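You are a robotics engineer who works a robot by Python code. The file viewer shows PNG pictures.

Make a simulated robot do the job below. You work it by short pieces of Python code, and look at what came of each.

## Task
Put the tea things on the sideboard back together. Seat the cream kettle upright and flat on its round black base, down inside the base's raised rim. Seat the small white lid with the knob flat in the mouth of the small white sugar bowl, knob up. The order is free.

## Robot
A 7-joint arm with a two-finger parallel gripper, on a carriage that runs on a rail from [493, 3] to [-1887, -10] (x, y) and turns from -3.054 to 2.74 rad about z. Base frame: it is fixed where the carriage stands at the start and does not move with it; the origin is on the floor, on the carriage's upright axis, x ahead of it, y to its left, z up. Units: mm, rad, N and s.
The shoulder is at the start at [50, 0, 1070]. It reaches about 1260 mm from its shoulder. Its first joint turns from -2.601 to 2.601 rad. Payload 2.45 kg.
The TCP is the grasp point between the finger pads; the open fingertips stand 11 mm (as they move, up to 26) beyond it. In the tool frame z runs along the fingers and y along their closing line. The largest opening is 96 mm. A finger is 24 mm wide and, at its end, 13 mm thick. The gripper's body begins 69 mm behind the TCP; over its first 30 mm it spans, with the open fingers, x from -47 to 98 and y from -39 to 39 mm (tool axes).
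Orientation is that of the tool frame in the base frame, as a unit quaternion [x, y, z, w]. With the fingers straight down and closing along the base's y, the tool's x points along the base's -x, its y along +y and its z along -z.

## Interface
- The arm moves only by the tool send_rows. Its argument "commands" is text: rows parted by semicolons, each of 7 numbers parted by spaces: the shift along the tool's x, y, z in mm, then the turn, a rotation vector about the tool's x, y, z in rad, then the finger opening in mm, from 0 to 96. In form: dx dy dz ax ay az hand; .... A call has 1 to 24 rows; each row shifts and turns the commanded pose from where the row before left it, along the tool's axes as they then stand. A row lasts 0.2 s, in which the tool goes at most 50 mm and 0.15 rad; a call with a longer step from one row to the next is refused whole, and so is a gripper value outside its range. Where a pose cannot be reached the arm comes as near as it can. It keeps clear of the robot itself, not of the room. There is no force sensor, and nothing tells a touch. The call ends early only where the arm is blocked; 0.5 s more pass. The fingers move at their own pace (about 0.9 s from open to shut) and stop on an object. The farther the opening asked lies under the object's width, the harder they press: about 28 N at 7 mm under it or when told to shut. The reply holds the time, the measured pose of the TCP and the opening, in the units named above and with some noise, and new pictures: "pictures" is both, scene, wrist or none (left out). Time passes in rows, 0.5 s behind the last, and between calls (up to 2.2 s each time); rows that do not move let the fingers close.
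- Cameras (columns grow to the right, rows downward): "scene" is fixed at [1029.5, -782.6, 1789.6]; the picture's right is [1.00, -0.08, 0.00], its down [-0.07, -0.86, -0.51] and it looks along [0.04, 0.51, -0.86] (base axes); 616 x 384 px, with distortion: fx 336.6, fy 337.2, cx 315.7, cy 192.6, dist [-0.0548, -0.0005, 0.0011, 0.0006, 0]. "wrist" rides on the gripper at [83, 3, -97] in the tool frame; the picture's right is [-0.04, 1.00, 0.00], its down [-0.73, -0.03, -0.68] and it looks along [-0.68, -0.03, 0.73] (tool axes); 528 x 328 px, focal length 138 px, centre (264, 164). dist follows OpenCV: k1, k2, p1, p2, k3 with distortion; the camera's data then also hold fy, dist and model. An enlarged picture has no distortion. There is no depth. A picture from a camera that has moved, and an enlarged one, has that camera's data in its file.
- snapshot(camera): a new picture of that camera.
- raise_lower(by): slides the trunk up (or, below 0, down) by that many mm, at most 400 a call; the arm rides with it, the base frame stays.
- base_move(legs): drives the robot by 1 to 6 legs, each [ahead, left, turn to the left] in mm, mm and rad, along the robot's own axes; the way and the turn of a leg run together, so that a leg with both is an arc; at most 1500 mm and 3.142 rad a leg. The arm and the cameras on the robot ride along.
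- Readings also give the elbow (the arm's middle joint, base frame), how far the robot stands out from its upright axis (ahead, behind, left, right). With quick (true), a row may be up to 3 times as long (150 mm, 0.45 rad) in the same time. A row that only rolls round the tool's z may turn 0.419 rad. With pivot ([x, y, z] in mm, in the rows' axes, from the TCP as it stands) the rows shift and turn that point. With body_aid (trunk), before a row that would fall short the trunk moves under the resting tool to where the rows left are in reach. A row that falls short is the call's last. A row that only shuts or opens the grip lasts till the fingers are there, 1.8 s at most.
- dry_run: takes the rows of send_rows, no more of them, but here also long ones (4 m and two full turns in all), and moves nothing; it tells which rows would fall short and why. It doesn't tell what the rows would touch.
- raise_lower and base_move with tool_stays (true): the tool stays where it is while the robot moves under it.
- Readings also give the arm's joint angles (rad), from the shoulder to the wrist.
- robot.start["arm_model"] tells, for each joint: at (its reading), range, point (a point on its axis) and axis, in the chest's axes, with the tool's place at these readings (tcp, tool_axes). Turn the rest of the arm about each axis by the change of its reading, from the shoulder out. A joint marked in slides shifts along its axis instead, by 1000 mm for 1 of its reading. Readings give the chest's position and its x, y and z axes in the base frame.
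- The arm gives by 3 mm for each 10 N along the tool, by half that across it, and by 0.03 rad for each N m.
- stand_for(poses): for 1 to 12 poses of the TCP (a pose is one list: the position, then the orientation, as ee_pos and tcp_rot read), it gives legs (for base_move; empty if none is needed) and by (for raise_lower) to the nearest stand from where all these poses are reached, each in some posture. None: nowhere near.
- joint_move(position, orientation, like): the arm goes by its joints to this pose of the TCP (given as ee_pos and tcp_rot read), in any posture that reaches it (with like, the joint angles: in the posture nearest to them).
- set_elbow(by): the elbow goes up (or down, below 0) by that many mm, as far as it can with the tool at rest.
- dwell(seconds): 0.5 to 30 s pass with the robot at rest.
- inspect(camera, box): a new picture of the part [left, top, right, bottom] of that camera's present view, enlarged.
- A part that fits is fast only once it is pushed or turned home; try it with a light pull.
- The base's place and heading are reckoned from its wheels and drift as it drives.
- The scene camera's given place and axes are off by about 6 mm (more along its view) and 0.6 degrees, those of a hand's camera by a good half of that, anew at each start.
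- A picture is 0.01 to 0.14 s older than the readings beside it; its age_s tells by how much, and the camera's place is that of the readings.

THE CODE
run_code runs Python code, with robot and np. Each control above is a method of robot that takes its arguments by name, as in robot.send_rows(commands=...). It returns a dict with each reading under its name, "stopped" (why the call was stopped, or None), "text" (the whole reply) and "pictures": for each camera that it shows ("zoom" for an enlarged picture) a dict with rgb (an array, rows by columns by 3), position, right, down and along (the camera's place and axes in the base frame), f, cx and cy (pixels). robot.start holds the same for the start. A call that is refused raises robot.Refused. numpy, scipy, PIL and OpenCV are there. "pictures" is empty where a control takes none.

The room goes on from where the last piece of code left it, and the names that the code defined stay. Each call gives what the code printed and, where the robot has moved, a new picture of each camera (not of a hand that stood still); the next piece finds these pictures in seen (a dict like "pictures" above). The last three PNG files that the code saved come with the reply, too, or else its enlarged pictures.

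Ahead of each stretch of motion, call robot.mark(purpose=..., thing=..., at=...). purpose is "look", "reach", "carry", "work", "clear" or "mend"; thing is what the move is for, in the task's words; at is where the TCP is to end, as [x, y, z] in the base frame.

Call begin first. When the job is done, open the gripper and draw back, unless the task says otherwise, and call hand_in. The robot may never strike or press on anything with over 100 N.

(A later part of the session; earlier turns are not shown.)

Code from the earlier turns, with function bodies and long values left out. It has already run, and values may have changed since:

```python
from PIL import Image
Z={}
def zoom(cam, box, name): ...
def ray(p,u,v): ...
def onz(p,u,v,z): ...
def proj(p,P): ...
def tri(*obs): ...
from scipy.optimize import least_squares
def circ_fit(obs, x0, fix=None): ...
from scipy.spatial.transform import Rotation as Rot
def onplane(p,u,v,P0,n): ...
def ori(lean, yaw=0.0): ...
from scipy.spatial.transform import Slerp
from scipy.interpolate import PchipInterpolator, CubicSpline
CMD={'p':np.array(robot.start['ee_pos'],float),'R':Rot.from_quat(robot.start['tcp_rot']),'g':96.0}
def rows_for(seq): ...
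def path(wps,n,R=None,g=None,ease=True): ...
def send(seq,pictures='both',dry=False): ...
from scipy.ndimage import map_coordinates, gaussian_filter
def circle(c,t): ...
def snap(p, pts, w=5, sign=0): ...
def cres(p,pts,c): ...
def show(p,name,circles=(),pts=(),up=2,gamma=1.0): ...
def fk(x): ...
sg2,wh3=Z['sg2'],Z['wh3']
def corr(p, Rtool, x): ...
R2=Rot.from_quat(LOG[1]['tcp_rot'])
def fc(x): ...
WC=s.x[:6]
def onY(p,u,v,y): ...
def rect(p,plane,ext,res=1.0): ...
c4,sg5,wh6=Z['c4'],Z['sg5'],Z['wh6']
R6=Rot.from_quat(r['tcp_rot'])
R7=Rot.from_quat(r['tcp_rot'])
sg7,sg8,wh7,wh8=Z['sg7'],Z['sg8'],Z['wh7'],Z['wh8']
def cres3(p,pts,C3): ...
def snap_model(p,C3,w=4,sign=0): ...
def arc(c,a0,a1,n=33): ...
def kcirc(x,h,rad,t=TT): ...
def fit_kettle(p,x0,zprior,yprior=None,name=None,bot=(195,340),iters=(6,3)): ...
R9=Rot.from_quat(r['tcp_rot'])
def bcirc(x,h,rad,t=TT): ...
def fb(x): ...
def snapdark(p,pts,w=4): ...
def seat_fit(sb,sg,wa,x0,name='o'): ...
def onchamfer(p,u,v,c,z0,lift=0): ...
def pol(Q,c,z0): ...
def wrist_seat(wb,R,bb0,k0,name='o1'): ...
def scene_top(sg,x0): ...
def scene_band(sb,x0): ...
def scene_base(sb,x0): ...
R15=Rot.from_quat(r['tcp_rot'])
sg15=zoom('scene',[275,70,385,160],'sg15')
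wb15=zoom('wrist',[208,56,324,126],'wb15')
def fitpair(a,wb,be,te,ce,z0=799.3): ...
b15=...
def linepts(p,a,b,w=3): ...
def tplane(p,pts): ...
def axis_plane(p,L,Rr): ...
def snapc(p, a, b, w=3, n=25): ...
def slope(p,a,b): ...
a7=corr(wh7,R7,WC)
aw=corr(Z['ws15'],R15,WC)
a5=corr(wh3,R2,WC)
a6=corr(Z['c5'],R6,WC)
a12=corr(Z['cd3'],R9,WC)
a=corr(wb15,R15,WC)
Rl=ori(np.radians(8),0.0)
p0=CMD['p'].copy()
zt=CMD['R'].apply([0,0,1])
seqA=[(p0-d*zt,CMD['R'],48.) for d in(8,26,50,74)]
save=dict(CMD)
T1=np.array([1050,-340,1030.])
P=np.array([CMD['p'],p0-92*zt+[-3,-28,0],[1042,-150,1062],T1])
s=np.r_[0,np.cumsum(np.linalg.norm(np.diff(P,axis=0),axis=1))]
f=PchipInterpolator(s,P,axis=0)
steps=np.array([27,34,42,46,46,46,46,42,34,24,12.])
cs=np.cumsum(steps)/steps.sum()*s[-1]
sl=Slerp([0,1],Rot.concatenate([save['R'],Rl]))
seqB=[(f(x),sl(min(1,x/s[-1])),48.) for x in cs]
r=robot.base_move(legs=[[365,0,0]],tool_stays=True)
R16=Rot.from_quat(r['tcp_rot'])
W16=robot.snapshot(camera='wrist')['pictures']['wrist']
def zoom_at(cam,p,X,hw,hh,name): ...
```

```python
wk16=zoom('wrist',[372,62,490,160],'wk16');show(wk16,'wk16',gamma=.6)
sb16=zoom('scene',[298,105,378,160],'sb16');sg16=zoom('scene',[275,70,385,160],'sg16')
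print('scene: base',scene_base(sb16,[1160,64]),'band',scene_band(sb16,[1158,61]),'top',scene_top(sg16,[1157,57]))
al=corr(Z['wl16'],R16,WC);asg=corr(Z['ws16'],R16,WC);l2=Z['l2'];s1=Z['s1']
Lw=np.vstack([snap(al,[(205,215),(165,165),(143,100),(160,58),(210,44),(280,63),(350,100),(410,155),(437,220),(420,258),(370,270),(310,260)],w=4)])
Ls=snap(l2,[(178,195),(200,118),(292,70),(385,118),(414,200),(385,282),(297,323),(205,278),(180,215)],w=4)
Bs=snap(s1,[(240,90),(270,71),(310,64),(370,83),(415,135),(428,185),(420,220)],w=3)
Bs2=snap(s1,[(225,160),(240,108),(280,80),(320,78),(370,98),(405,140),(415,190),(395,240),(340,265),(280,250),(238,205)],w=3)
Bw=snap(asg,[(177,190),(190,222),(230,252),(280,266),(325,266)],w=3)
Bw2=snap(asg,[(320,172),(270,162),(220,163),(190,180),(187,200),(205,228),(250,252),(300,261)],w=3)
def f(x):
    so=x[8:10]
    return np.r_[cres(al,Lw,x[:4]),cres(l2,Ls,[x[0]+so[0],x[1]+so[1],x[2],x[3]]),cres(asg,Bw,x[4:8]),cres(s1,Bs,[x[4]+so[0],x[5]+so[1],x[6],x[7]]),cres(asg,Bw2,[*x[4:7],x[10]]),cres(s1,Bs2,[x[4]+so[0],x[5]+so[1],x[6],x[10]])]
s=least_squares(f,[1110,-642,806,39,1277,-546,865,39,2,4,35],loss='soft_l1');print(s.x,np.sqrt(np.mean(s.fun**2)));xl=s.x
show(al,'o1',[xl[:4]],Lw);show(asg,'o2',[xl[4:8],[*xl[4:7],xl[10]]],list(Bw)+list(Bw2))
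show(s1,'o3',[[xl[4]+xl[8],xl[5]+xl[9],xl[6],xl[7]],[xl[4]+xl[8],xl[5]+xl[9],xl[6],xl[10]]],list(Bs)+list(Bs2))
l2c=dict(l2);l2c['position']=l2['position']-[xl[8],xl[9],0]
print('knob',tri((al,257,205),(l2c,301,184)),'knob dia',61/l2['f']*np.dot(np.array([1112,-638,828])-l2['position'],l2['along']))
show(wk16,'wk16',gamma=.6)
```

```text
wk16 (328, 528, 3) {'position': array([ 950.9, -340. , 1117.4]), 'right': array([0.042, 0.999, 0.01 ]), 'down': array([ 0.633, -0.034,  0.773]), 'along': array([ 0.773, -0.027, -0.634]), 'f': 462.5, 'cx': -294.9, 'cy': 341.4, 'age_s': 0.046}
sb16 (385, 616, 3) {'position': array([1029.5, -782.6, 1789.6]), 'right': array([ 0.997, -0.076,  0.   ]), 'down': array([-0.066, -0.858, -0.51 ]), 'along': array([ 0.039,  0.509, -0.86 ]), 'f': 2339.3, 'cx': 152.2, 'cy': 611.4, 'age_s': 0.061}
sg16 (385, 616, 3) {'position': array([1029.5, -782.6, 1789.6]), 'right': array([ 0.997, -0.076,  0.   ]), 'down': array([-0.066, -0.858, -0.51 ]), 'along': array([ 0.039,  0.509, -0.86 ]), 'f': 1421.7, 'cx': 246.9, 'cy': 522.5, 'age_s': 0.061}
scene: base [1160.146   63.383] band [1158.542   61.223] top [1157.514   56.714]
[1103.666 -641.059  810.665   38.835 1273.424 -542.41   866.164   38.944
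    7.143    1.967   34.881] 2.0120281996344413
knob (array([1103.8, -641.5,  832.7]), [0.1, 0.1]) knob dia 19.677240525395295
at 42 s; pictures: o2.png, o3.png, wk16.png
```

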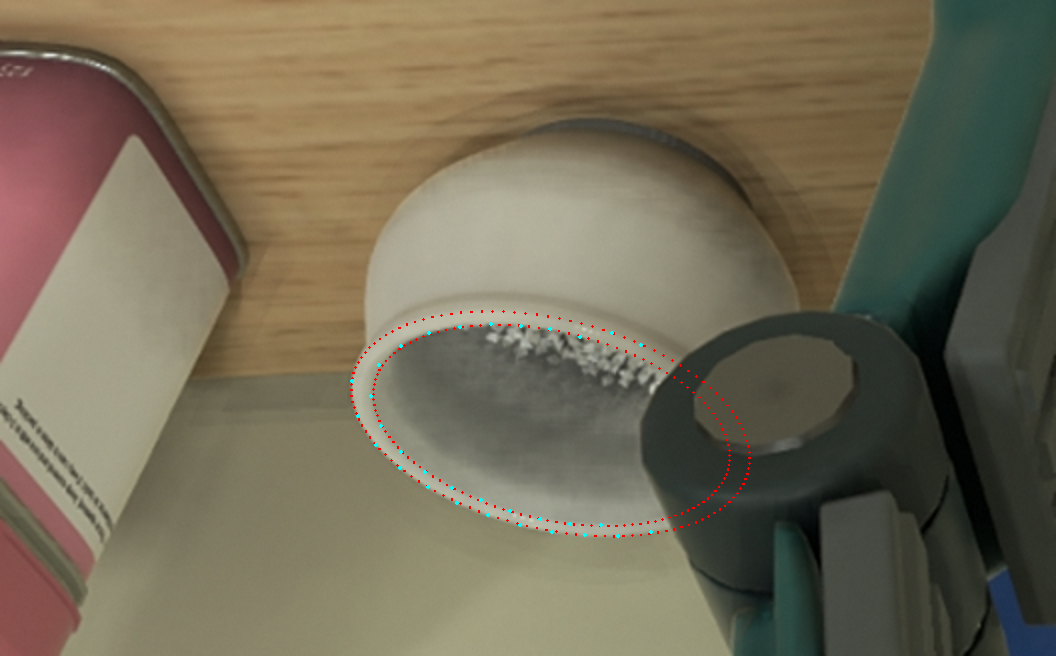

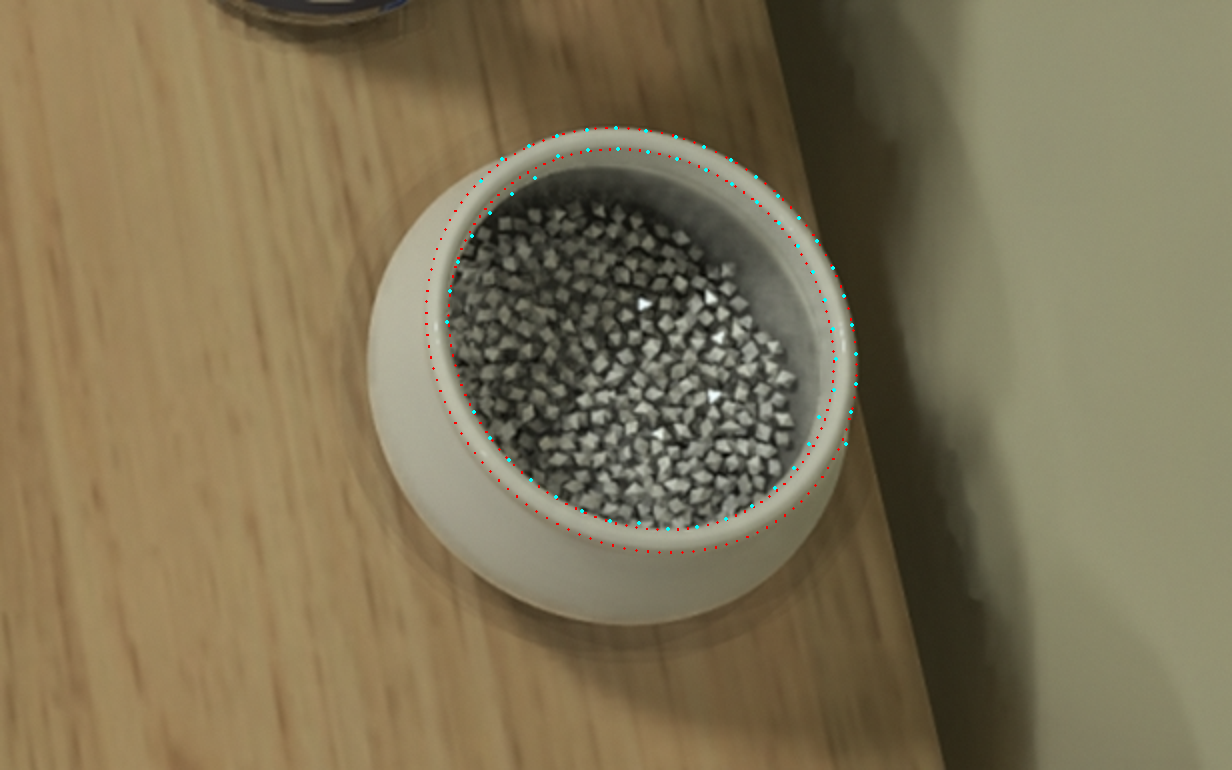

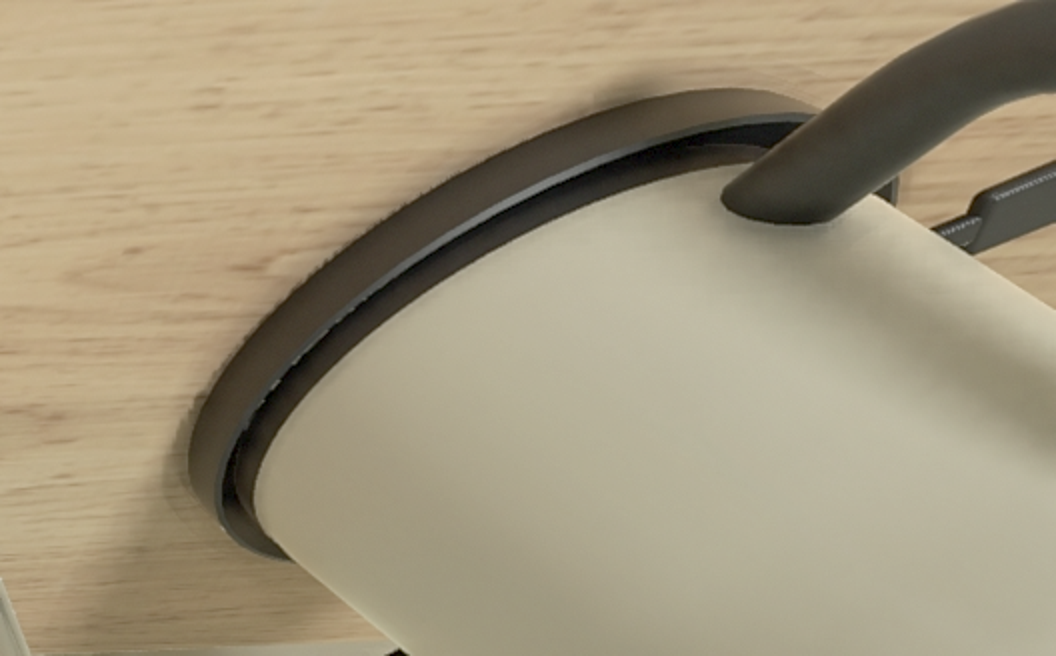

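```python
CMD['p']=np.array([1045.5,-342.3,1032.5]);CMD['R']=Rl
zl=Rl.apply([0,0,1])
K=np.array([1103.8,-641.3,829.])
pre=K-62*zl
seq=path([[1075,-520,975],[1092,-625,918],pre],11,R=Rl,g=44)
r=send(seq)
W17=r['pictures']['wrist'];S17=r['pictures']['scene'];P17=np.array(r['ee_pos']);R17=Rot.from_quat(r['tcp_rot'])
wl17=zoom_at('wrist',W17,[1104,-641,820],60,45,'wl17');show(wl17,'wl17',gamma=.8)
ws17=zoom_at('wrist',W17,[1273,-542,850],44,30,'ws17');show(ws17,'ws17',gamma=.8)
sl17=zoom_at('scene',S17,[1106,-640,850],50,32,'sl17');show(sl17,'sl17',gamma=.8)
```

```text
stopped None t 44.3 pos [1095.6, -641.7, 891.5] err [ 0.4 -0.4  1.1] rot err [ 0.004  0.004 -0.004] open 44.2 joints [0.777, 1.611, 0.229, 0.229, 0.099, -1.515, -0.777]
wl17 (328, 528, 3) {'position': array([1001.2, -636.9,  976.1]), 'right': array([0.042, 0.999, 0.007]), 'down': array([ 0.635, -0.032,  0.772]), 'along': array([ 0.771, -0.028, -0.636]), 'f': 503.6, 'cx': 267.6, 'cy': 320.7, 'age_s': 0.019}
ws17 (328, 528, 3) {'position': array([1001.2, -636.8,  976.1]), 'right': array([0.042, 0.999, 0.007]), 'down': array([ 0.635, -0.032,  0.772]), 'along': array([ 0.771, -0.028, -0.636]), 'f': 755.3, 'cx': -9.3, 'cy': -21.9, 'age_s': 0.02}
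sl17 (385, 616, 3) {'position': array([1029.5, -782.6, 1789.6]), 'right': array([ 0.997, -0.076,  0.   ]), 'down': array([-0.066, -0.858, -0.51 ]), 'along': array([ 0.039,  0.509, -0.86 ]), 'f': 1969.3, 'cx': 163.6, 'cy': -589.0, 'age_s': 0.069}
at 45 s; pictures: scene, wrist, wl17.png, ws17.png, sl17.png
```

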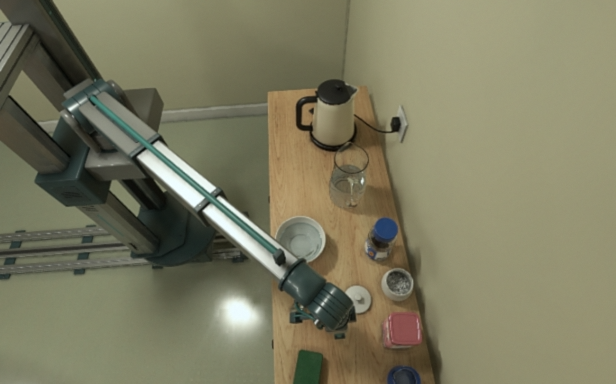

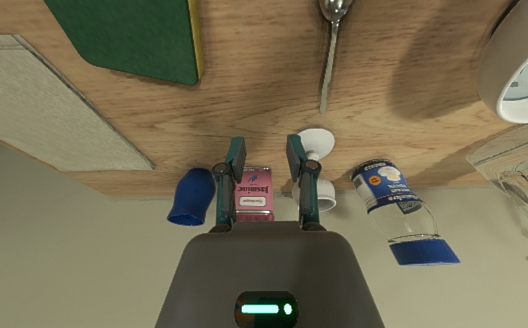

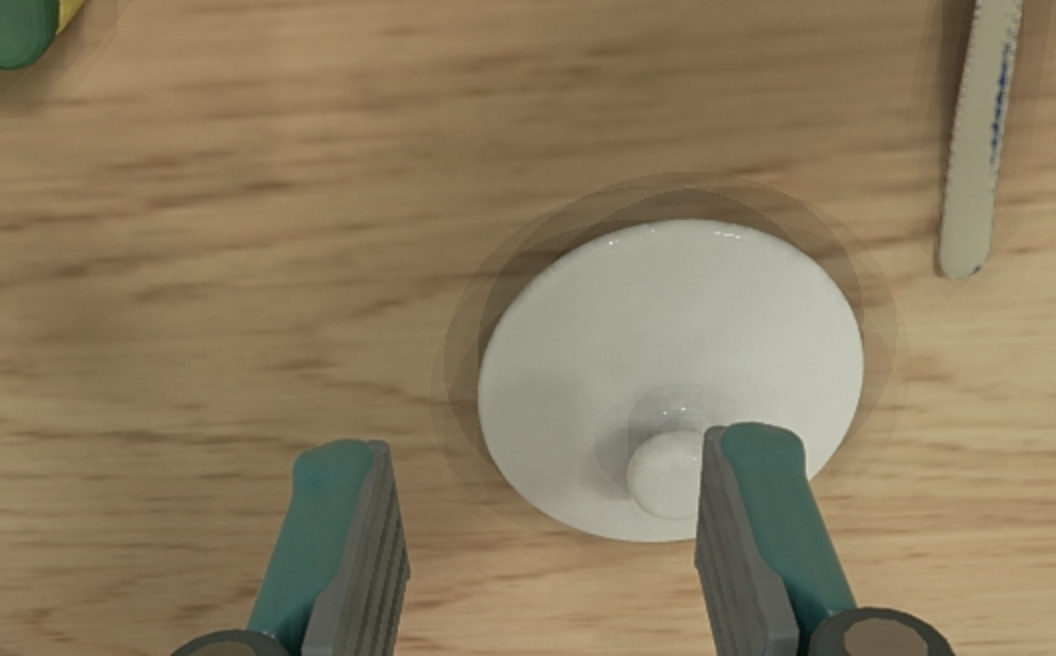

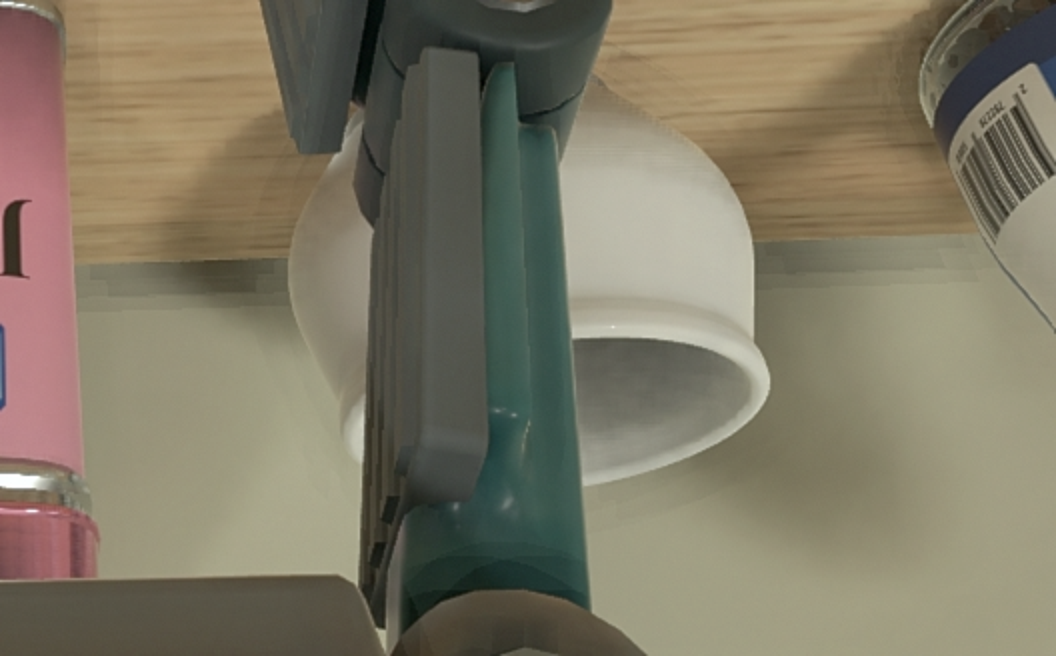

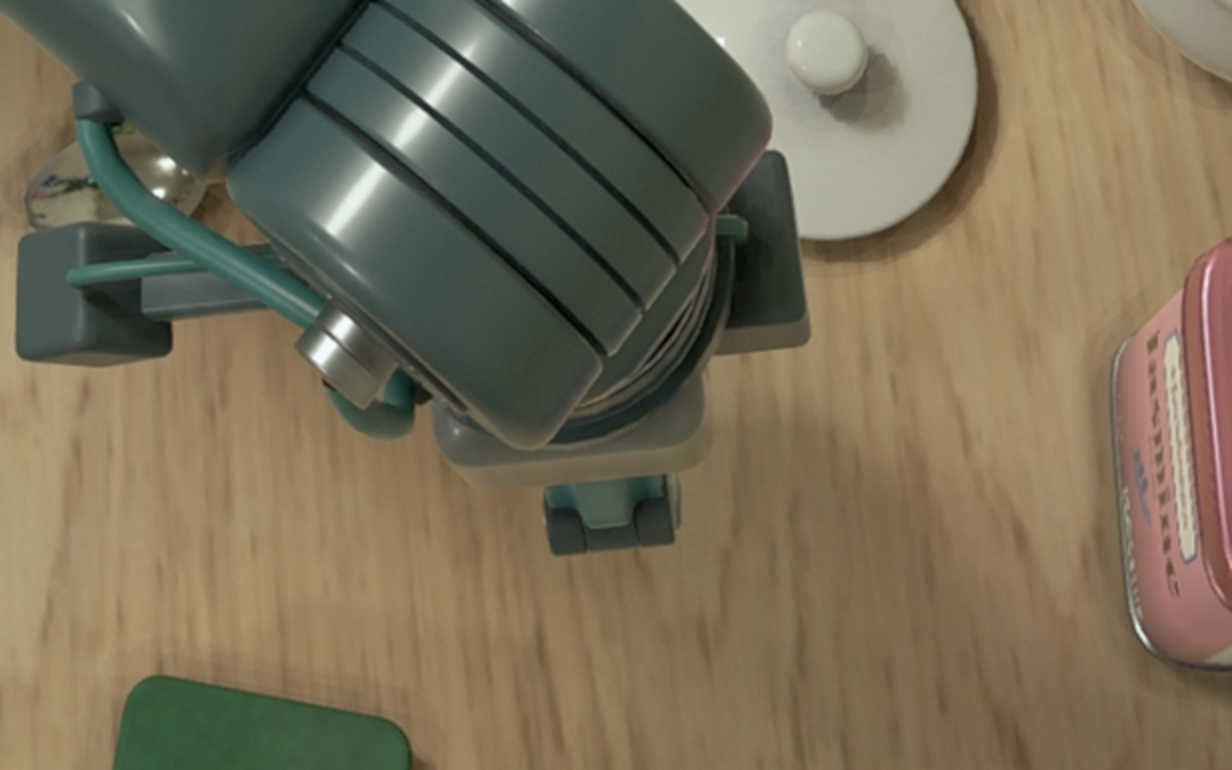

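```python
Image.fromarray(W17['rgb']).resize((1056,656),Image.BICUBIC).save('o0.png')
r=robot.snapshot(camera='wrist');W18=r['pictures']['wrist']
r=robot.snapshot(camera='scene');S18=r['pictures']['scene']
wl18=zoom('wrist',[280,115,356,175],'wl18');show(wl18,'wl18',gamma=.8)
sl18=zoom('scene',[330,265,420,322],'sl18');show(sl18,'sl18',gamma=.8)
im=Image.new('RGB',(1232,384));im.paste(Image.fromarray(S17['rgb']),(0,0));im.paste(Image.fromarray(S18['rgb']),(616,0));im.save('o1.png')
```

```text
wl18 (328, 528, 3) {'position': array([1001.2, -636.8,  976.1]), 'right': array([0.042, 0.999, 0.007]), 'down': array([ 0.635, -0.032,  0.772]), 'along': array([ 0.771, -0.028, -0.636]), 'f': 755.3, 'cx': -31.2, 'cy': 267.9, 'age_s': 0.02}
sl18 (385, 616, 3) {'position': array([1029.5, -782.6, 1789.6]), 'right': array([ 0.997, -0.076,  0.   ]), 'down': array([-0.066, -0.858, -0.51 ]), 'along': array([ 0.039,  0.509, -0.86 ]), 'f': 2223.1, 'cx': -87.8, 'cy': -478.4, 'age_s': 0.069}
at 45 s; pictures: wl18.png, sl18.png, o1.png
```

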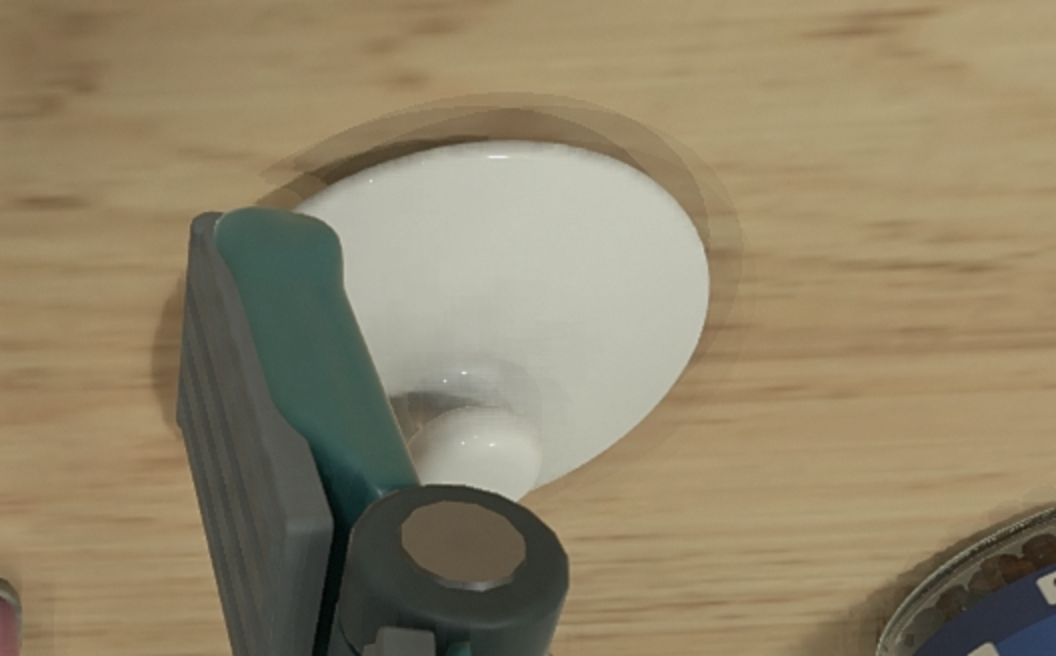

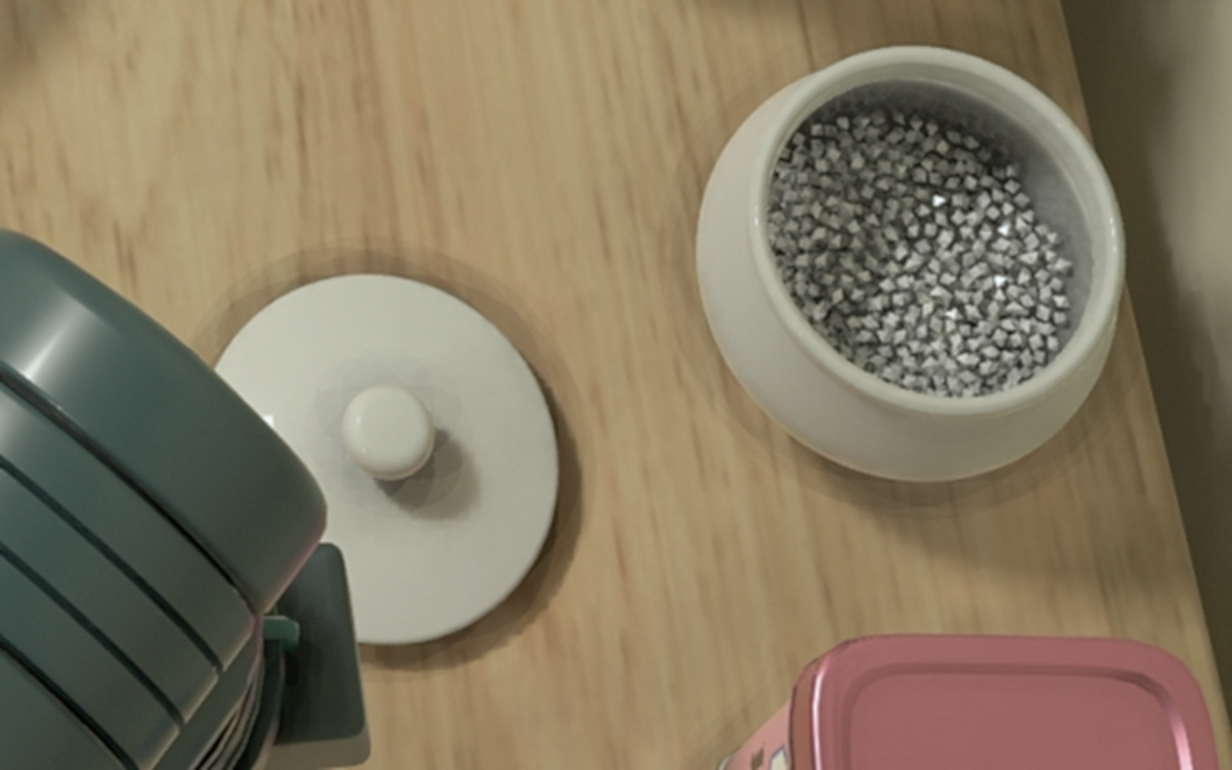

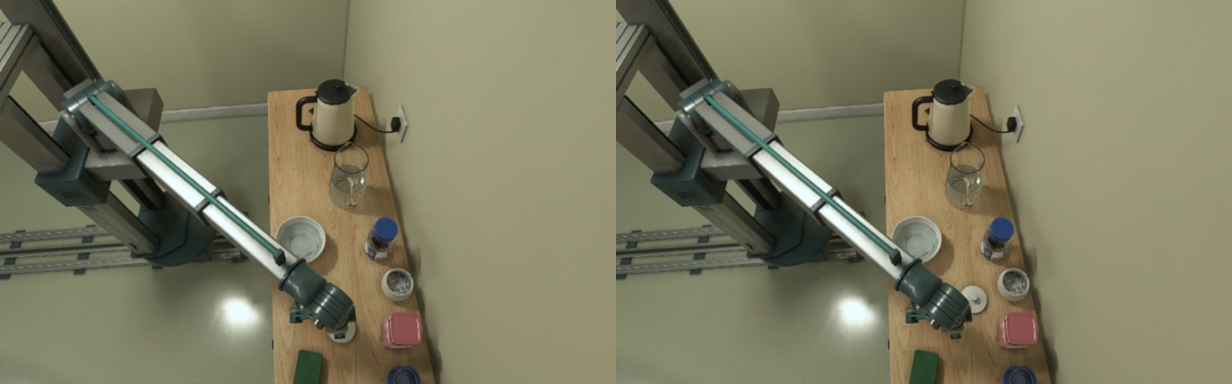

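```python
a18=corr(wl18,R17,WC);as17=corr(ws17,R17,WC)
Lw=snap(a18,[(160,101),(200,79),(255,70),(310,84),(345,115),(354,155),(335,198),(300,230),(275,242)],w=4)
Ls=snap(sl18,[(112,180),(140,149),(185,137),(235,154),(270,195),(278,245),(255,295),(220,317),(188,322)],w=4)
Bw17=np.vstack([snap(as17,[(296,241),(335,231),(372,210),(384,192),(378,175)],w=3),snap(as17,[(173,205),(171,215),(176,226)],w=3)])
Bs18=snap(sl18,[(400,42),(430,26),(465,23),(510,40),(548,80),(562,125),(557,152)],w=3)
def f(x):
    so=x[8:10];L2=x[11:13]
    return np.r_[cres(al,Lw16,x[:4]),cres(l2,Ls0,[x[0]+so[0],x[1]+so[1],x[2],x[3]]),cres(asg,Bw,x[4:8]),cres(s1,Bs,[x[4]+so[0],x[5]+so[1],x[6],x[7]]),cres(asg,Bw2,[*x[4:7],x[10]]),cres(s1,Bs2,[x[4]+so[0],x[5]+so[1],x[6],x[10]]),
     cres(a18,Lw,[*L2,x[2],x[3]]),cres(sl18,Ls,[*(L2+so),x[2],x[3]]),cres(as17,Bw17,x[4:8]),cres(sl18,Bs18,[x[4]+so[0],x[5]+so[1],x[6],x[7]])]
Lw16=snap(al,[(205,215),(165,165),(143,100),(160,58),(210,44),(280,63),(350,100),(410,155),(437,220),(420,258),(370,270),(310,260)],w=4)
Ls0=snap(l2,[(178,195),(200,118),(292,70),(385,118),(414,200),(385,282),(297,323),(205,278),(180,215)],w=4)
s=least_squares(f,np.r_[xl,1160,-570],loss='soft_l1');print(s.x,np.sqrt(np.mean(s.fun**2)),np.median(np.abs(s.fun)));xm=s.x
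L2=xm[11:13]
print('wrist only at that z',least_squares(lambda x:cres(a18,Lw,[*x,xm[2],xm[3]]),L2).x,'scene only',least_squares(lambda x:cres(sl18,Ls,[*x,xm[2],xm[3]]),L2).x-xm[8:10])
# knob as an ellipsoid, from outlines
def ell_res(p,pts,c,a,b):
    out=[];Sx=np.array([1/a,1/a,1/b])
    for u,v in pts:
        o,d=ray(p,u,v);o2=(o-c)*Sx;d2=d*Sx;d2/=np.linalg.norm(d2);out.append((np.linalg.norm(np.cross(o2,d2))-1)*8)
    return out
k16=[(217,195),(222,180),(238,175),(262,181),(285,195),(297,215),(290,230),(272,235),(245,226),(225,211)]
s=least_squares(lambda x:ell_res(al,k16,np.array([xm[0],xm[1],x[0]]),x[1],x[2]),[830,9.8,5]);print('knob z,a,b',s.x,s.fun.round(1))
print('knob root',onplane(al,272,175,[xm[0],xm[1],0],[0.45,-0.89,0]))
show(a18,'o1',[[*L2,xm[2],xm[3]]],Lw);show(as17,'o2',[xm[4:8]],Bw17)
im=Image.fromarray(Z['far2']['rgb']).crop((30,30,200,130)).resize((1020,600),Image.BICUBIC);im.save('o3.png')
```

```text
[1104.575 -642.682  808.975   38.978 1274.747 -543.886  864.697   38.906
    6.317    3.852   34.901 1159.347 -568.718] 1.8068760780323194 0.4927923296449674
wrist only at that z [1159.357 -568.668] scene only [1159.379 -568.726]
knob z,a,b [831.528   9.786   5.306] [-0.1 -0.1 -0.1 -0.2  0.2  0.2 -0.   0.2 -0.1  0. ]
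knob root [1102.135 -643.916  817.999]
at 45 s; pictures: o1.png, o2.png, o3.png
```

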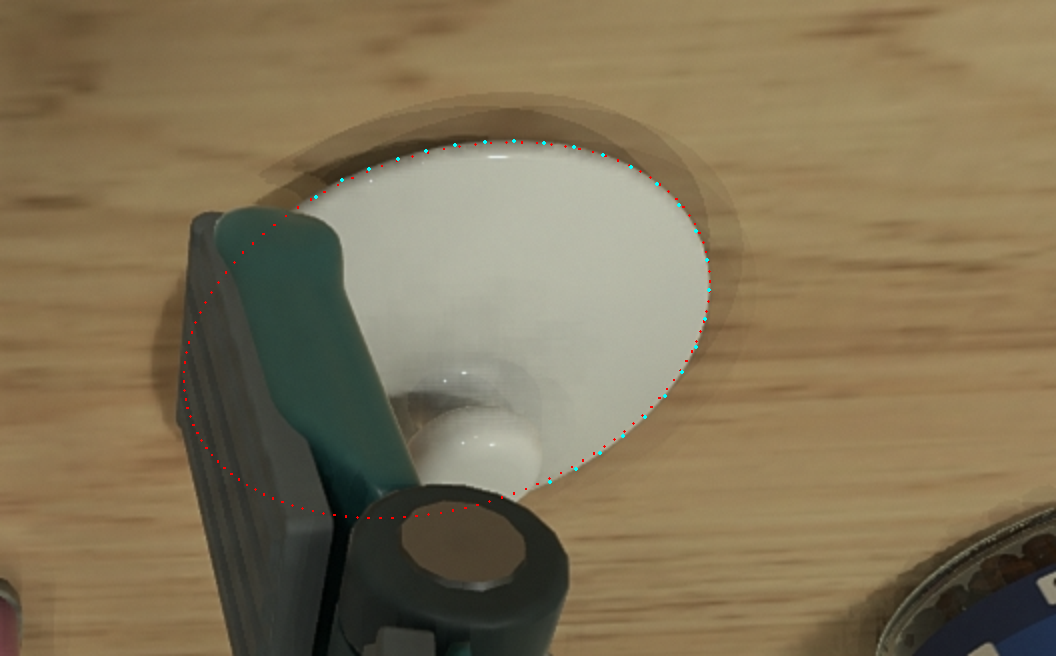

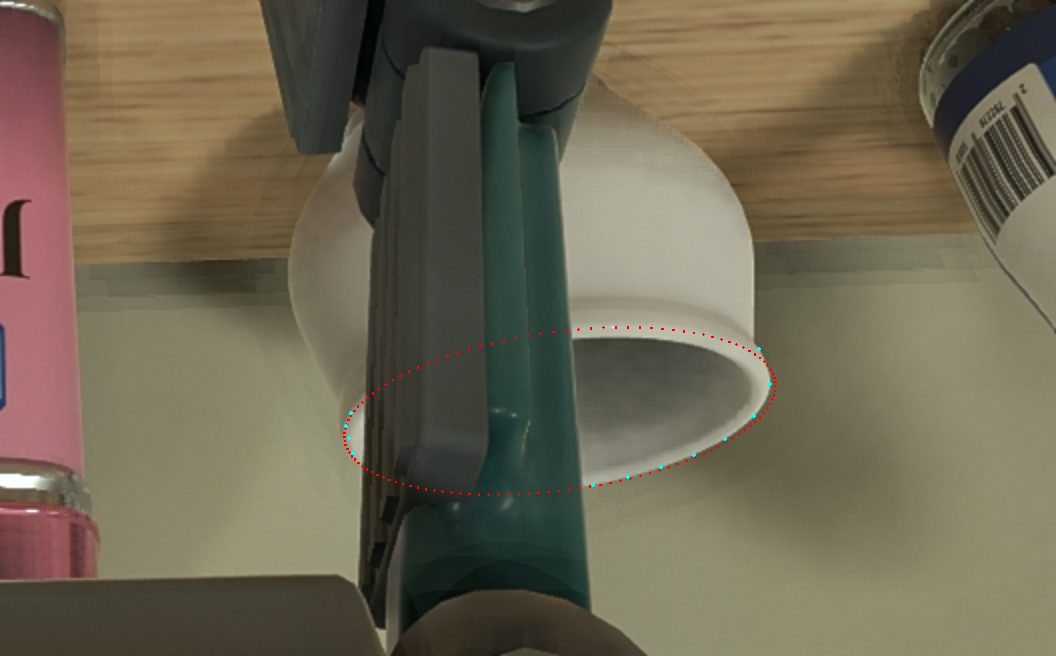

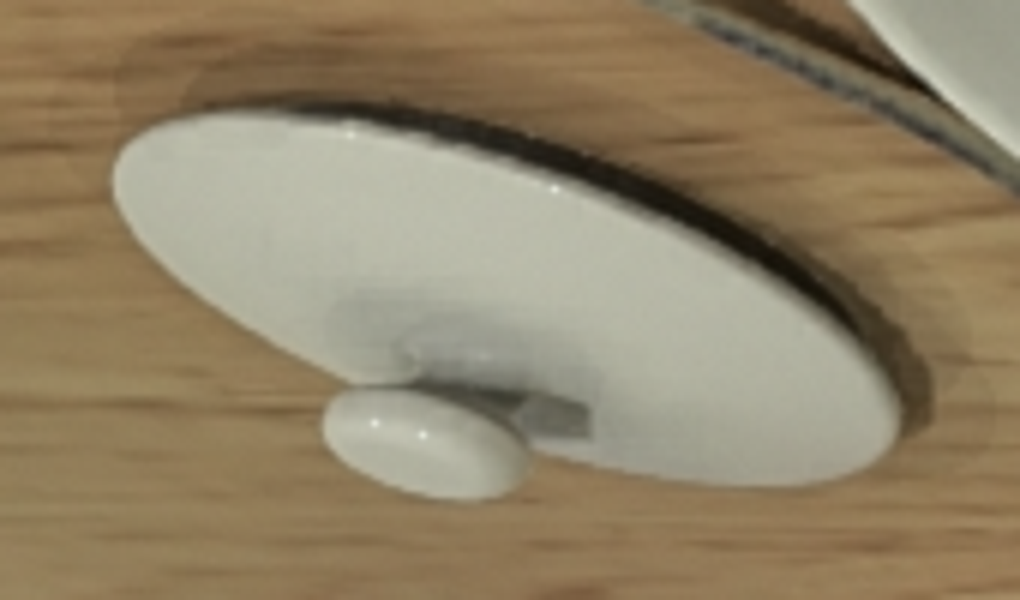

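```python
GL=np.array([1157.0,-568.7,847.5])
robot.mark(purpose='reach',thing='small white lid',at=GL.tolist())
seq=path([[1135,-592,886],[1154,-570.5,871],GL],9,g=38)
r=send(seq)
W19=r['pictures']['wrist'];S19=r['pictures']['scene'];P19=np.array(r['ee_pos']);R19=Rot.from_quat(r['tcp_rot'])
wl19=zoom('wrist',[204,100,324,190],'wl19');show(wl19,'wl19',gamma=.9)
a=corr(wl19,R19,WC);show(a,'o1',[[*L2,xm[2],xm[3]],[*L2,831.5,9.8]])
```

```text
stopped None t 47.1 pos [1156.5, -569.7, 847.7] err [-0.5 -1.   0.2] rot err [ 0.004  0.004 -0.004] open 38.0 joints [0.672, 1.562, 0.227, 0.227, 0.087, -1.457, -0.677]
wl19 (328, 528, 3) {'position': array([1061.9, -564.9,  931.9]), 'right': array([0.042, 0.999, 0.009]), 'down': array([ 0.633, -0.033,  0.774]), 'along': array([ 0.773, -0.027, -0.634]), 'f': 503.6, 'cx': 264.0, 'cy': 233.2, 'age_s': 0.032}
at 47 s; pictures: scene, wrist, wl19.png, o1.png
```

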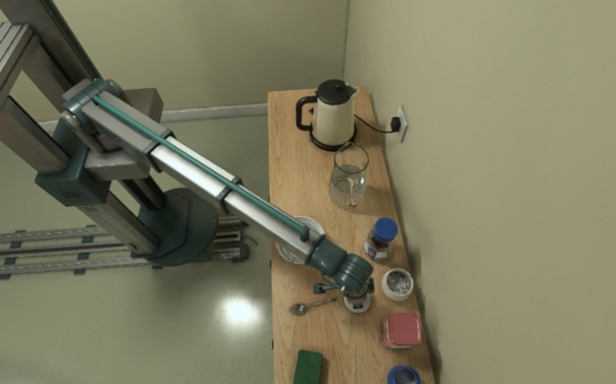

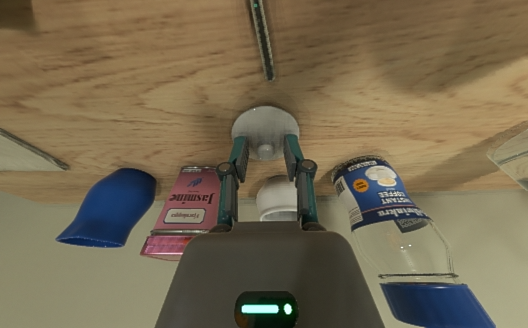

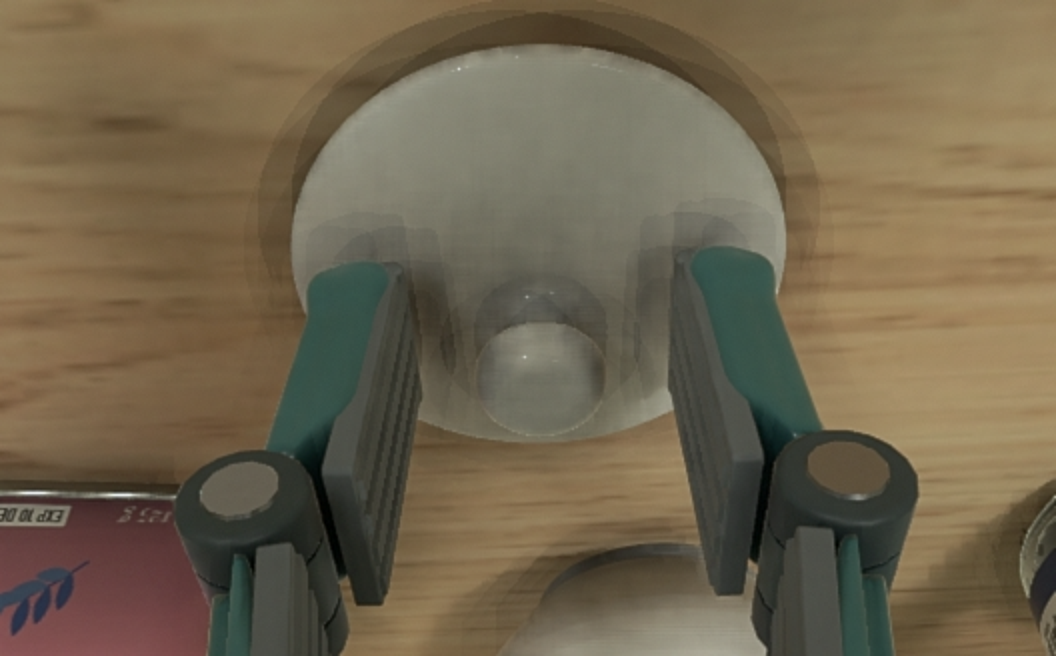

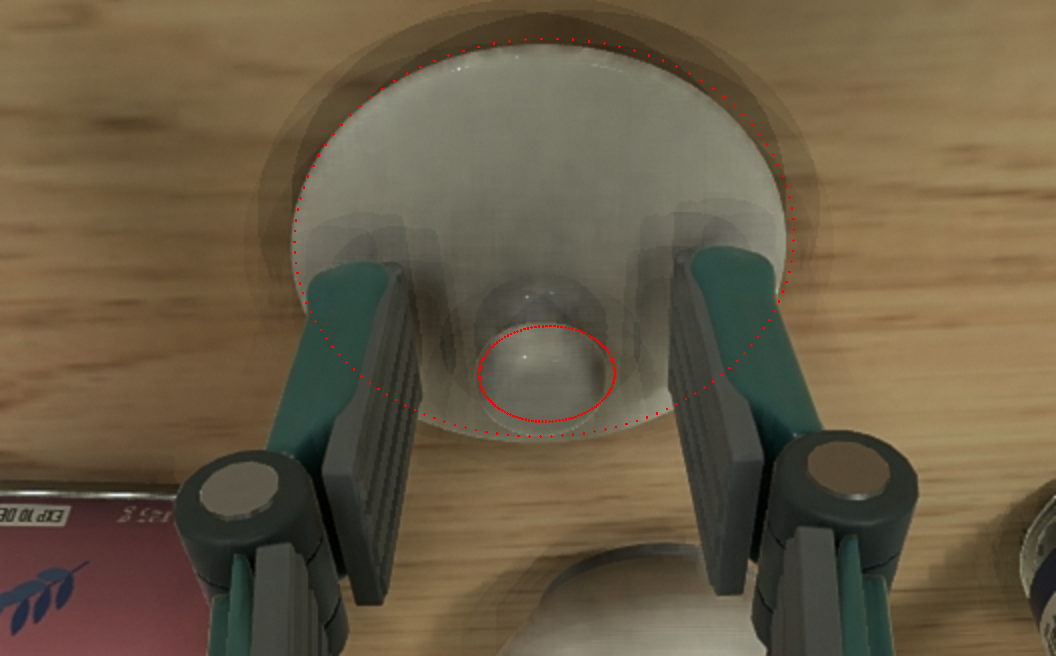

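```python
r=send([(GL,Rl,8.)],pictures='wrist')
P20=np.array(r['ee_pos']);R20=Rot.from_quat(r['tcp_rot'])
wl20=zoom('wrist',[204,100,324,190],'wl20')
if 14<r['opening']<23:
    HL=np.array([1271.5,-543.3,929.])
    robot.mark(purpose='carry',thing='small white lid',at=[1272,-543.5,907])
    seq=path([[1160,-568,895],[1192,-560,934],[1245,-549,938],HL],12,g=8)
    r=send(seq)
    W21=r['pictures']['wrist'];S21=r['pictures']['scene'];P21=np.array(r['ee_pos']);R21=Rot.from_quat(r['tcp_rot'])
    wl21=zoom('wrist',[204,80,324,180],'wl21');show(wl21,'wl21',gamma=.9)
    sl21=zoom('scene',[360,245,450,310],'sl21');show(sl21,'sl21',gamma=.8)
```

```text
stopped None t 47.9 pos [1156.2, -569.8, 847.3] err [-0.8 -1.1 -0.2] rot err [ 0.004  0.004 -0.004] open 19.9 joints [0.672, 1.562, 0.227, 0.227, 0.087, -1.457, -0.677]
wl20 (328, 528, 3) {'position': array([1061.7, -565. ,  931.6]), 'right': array([0.042, 0.999, 0.009]), 'down': array([ 0.633, -0.033,  0.774]), 'along': array([ 0.773, -0.027, -0.634]), 'f': 503.6, 'cx': 264.0, 'cy': 233.2, 'age_s': 0.033}
stopped None t 50.8 pos [1270.5, -544.9, 928.8] err [-1.  -1.6 -0.2] rot err [ 0.004  0.004 -0.004] open 19.9 joints [0.581, 1.646, 0.269, 0.269, 0.077, -1.532, -0.579]
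wl21 (328, 528, 3) {'position': array([1176.2, -539.5, 1014.3]), 'right': array([0.043, 0.999, 0.008]), 'down': array([ 0.636, -0.034,  0.771]), 'along': array([ 0.771, -0.028, -0.636]), 'f': 453.2, 'cx': 264.0, 'cy': 275.5, 'age_s': 0.04}
sl21 (385, 616, 3) {'position': array([1029.5, -782.6, 1789.6]), 'right': array([ 0.997, -0.076,  0.   ]), 'down': array([-0.066, -0.858, -0.51 ]), 'along': array([ 0.039,  0.509, -0.86 ]), 'f': 1950.4, 'cx': -215.3, 'cy': -303.8, 'age_s': 0.088}
at 51 s; pictures: scene, wrist, wl20.png, wl21.png, sl21.png
```

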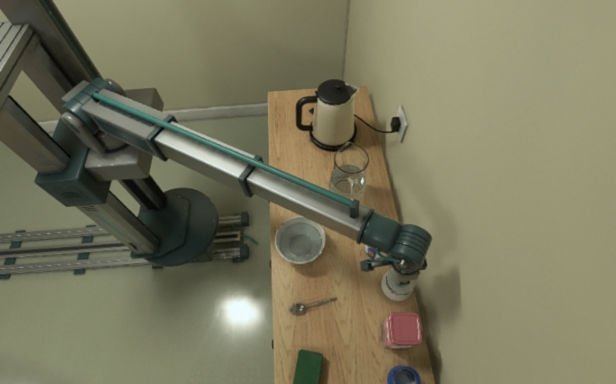

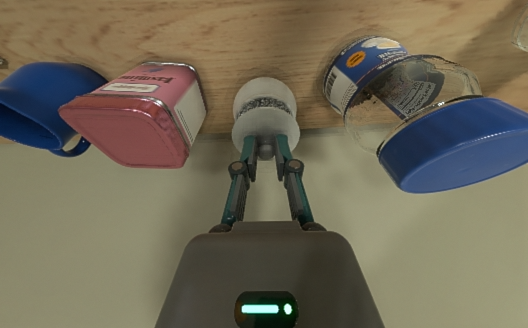

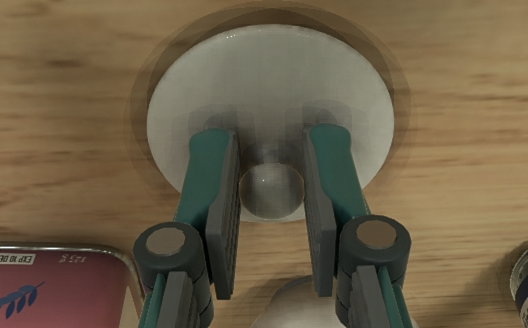

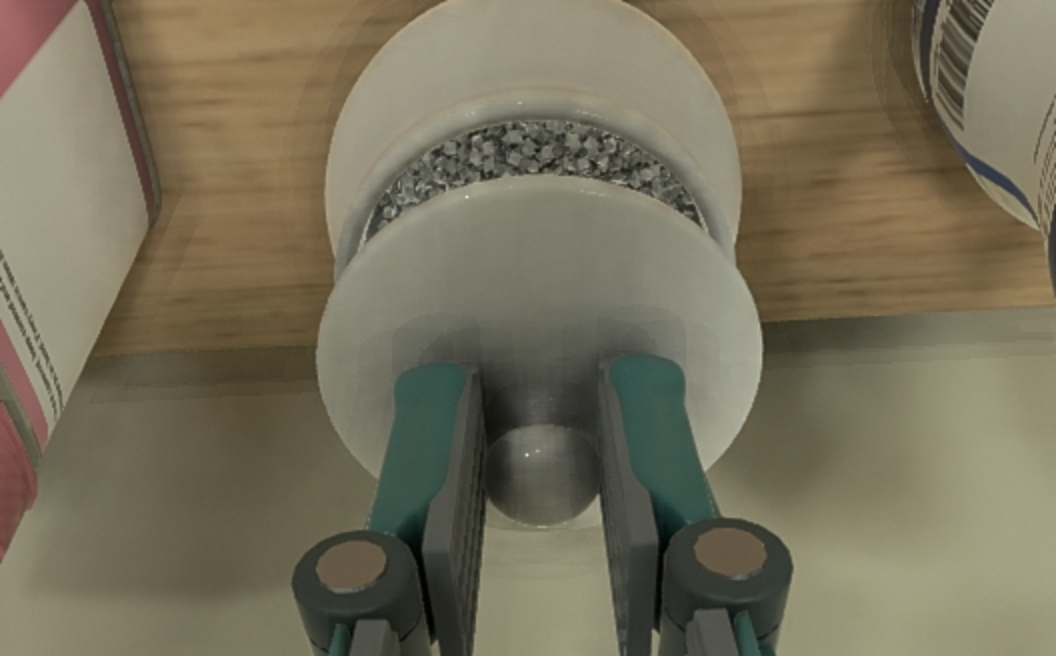

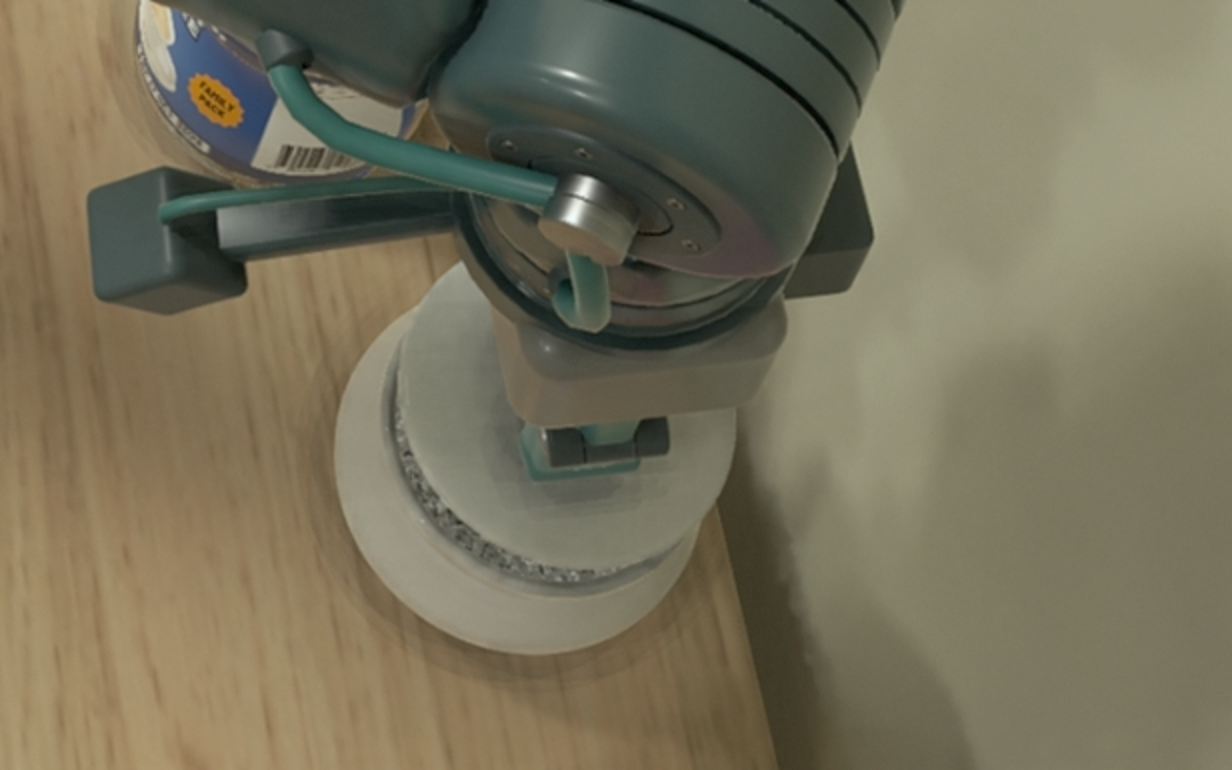

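```python
a21=corr(wl21,R21,WC);a20=corr(wl20,R20,WC)
L20=np.vstack([snap(a20,[(178,188),(153,152),(149,105),(180,56),(230,30),(275,24),(330,35),(375,70),(394,125),(380,165),(367,182)],w=3)])
s=least_squares(lambda x:cres(a20,L20,[*x,38.98]),[1159,-569,809],loss='soft_l1');print('lid on table',s.x,'rel TCP',s.x-P20,np.median(np.abs(s.fun)));l20=s.x
Lw=snap(a21,[(186,236),(163,200),(160,160),(182,120),(225,95),(270,87),(320,97),(362,125),(381,170),(374,208),(355,234)],w=3)
Bi=snap(a21,[(184,112),(205,84),(235,66),(270,60),(305,68),(335,88),(350,110)],w=2.5)
Lsn=np.vstack([snap(sl21,[(228,135),(207,160),(199,195),(210,235),(245,272),(290,285),(330,276),(358,250),(368,212)],w=2.5)])
def f(x):
    so=xm[8:10]+x[6:8]
    return np.r_[cres(a21,Lw,[*x[:3],38.98]),cres(a21,Bi,[*x[3:6],34.9]),cres(sl21,Lsn,[*(x[:2]+so),x[2],38.98]),(x[3:5]+so-xm[4:6]-xm[8:10])*8,(x[5]-x[2]-(xm[6]-(xm[2]+P21[2]-P20[2])))*1]
s=least_squares(f,[1274,-544,890,1274,-544,865,0,0],loss='soft_l1');print(s.x,np.median(np.abs(s.fun)));x=s.x
print('bowl - lid',x[3:6]-x[:3],'lid rel TCP',x[:3]-P21)
print('scene only: lid',least_squares(lambda y:cres(sl21,Lsn,[*y,xm[2]+P21[2]-P20[2],38.98]),[1280,-540],loss='soft_l1').x,'bowl',xm[4:6]+xm[8:10])
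show(a21,'o1',[[*x[:3],38.98],[*x[3:6],34.9]],list(Lw)+list(Bi))
so=xm[8:10]+x[6:8];show(sl21,'o2',[[*(x[:2]+so),x[2],38.98],[*(x[3:5]+so),x[5],34.9]],Lsn)
```

```text
lid on table [1160.389 -569.367  808.969] rel TCP [  4.189   0.433 -38.331] 0.38879909628513076
[1274.331 -544.003  891.366 1275.108 -544.041  865.176   -0.359    0.07 ] 0.3710583368612613
bowl - lid [  0.777  -0.038 -26.189] lid rel TCP [  3.831   0.897 -37.434]
scene only: lid [1280.51 -539.99] bowl [1281.064 -540.034]
at 51 s; pictures: o1.png, o2.png
```

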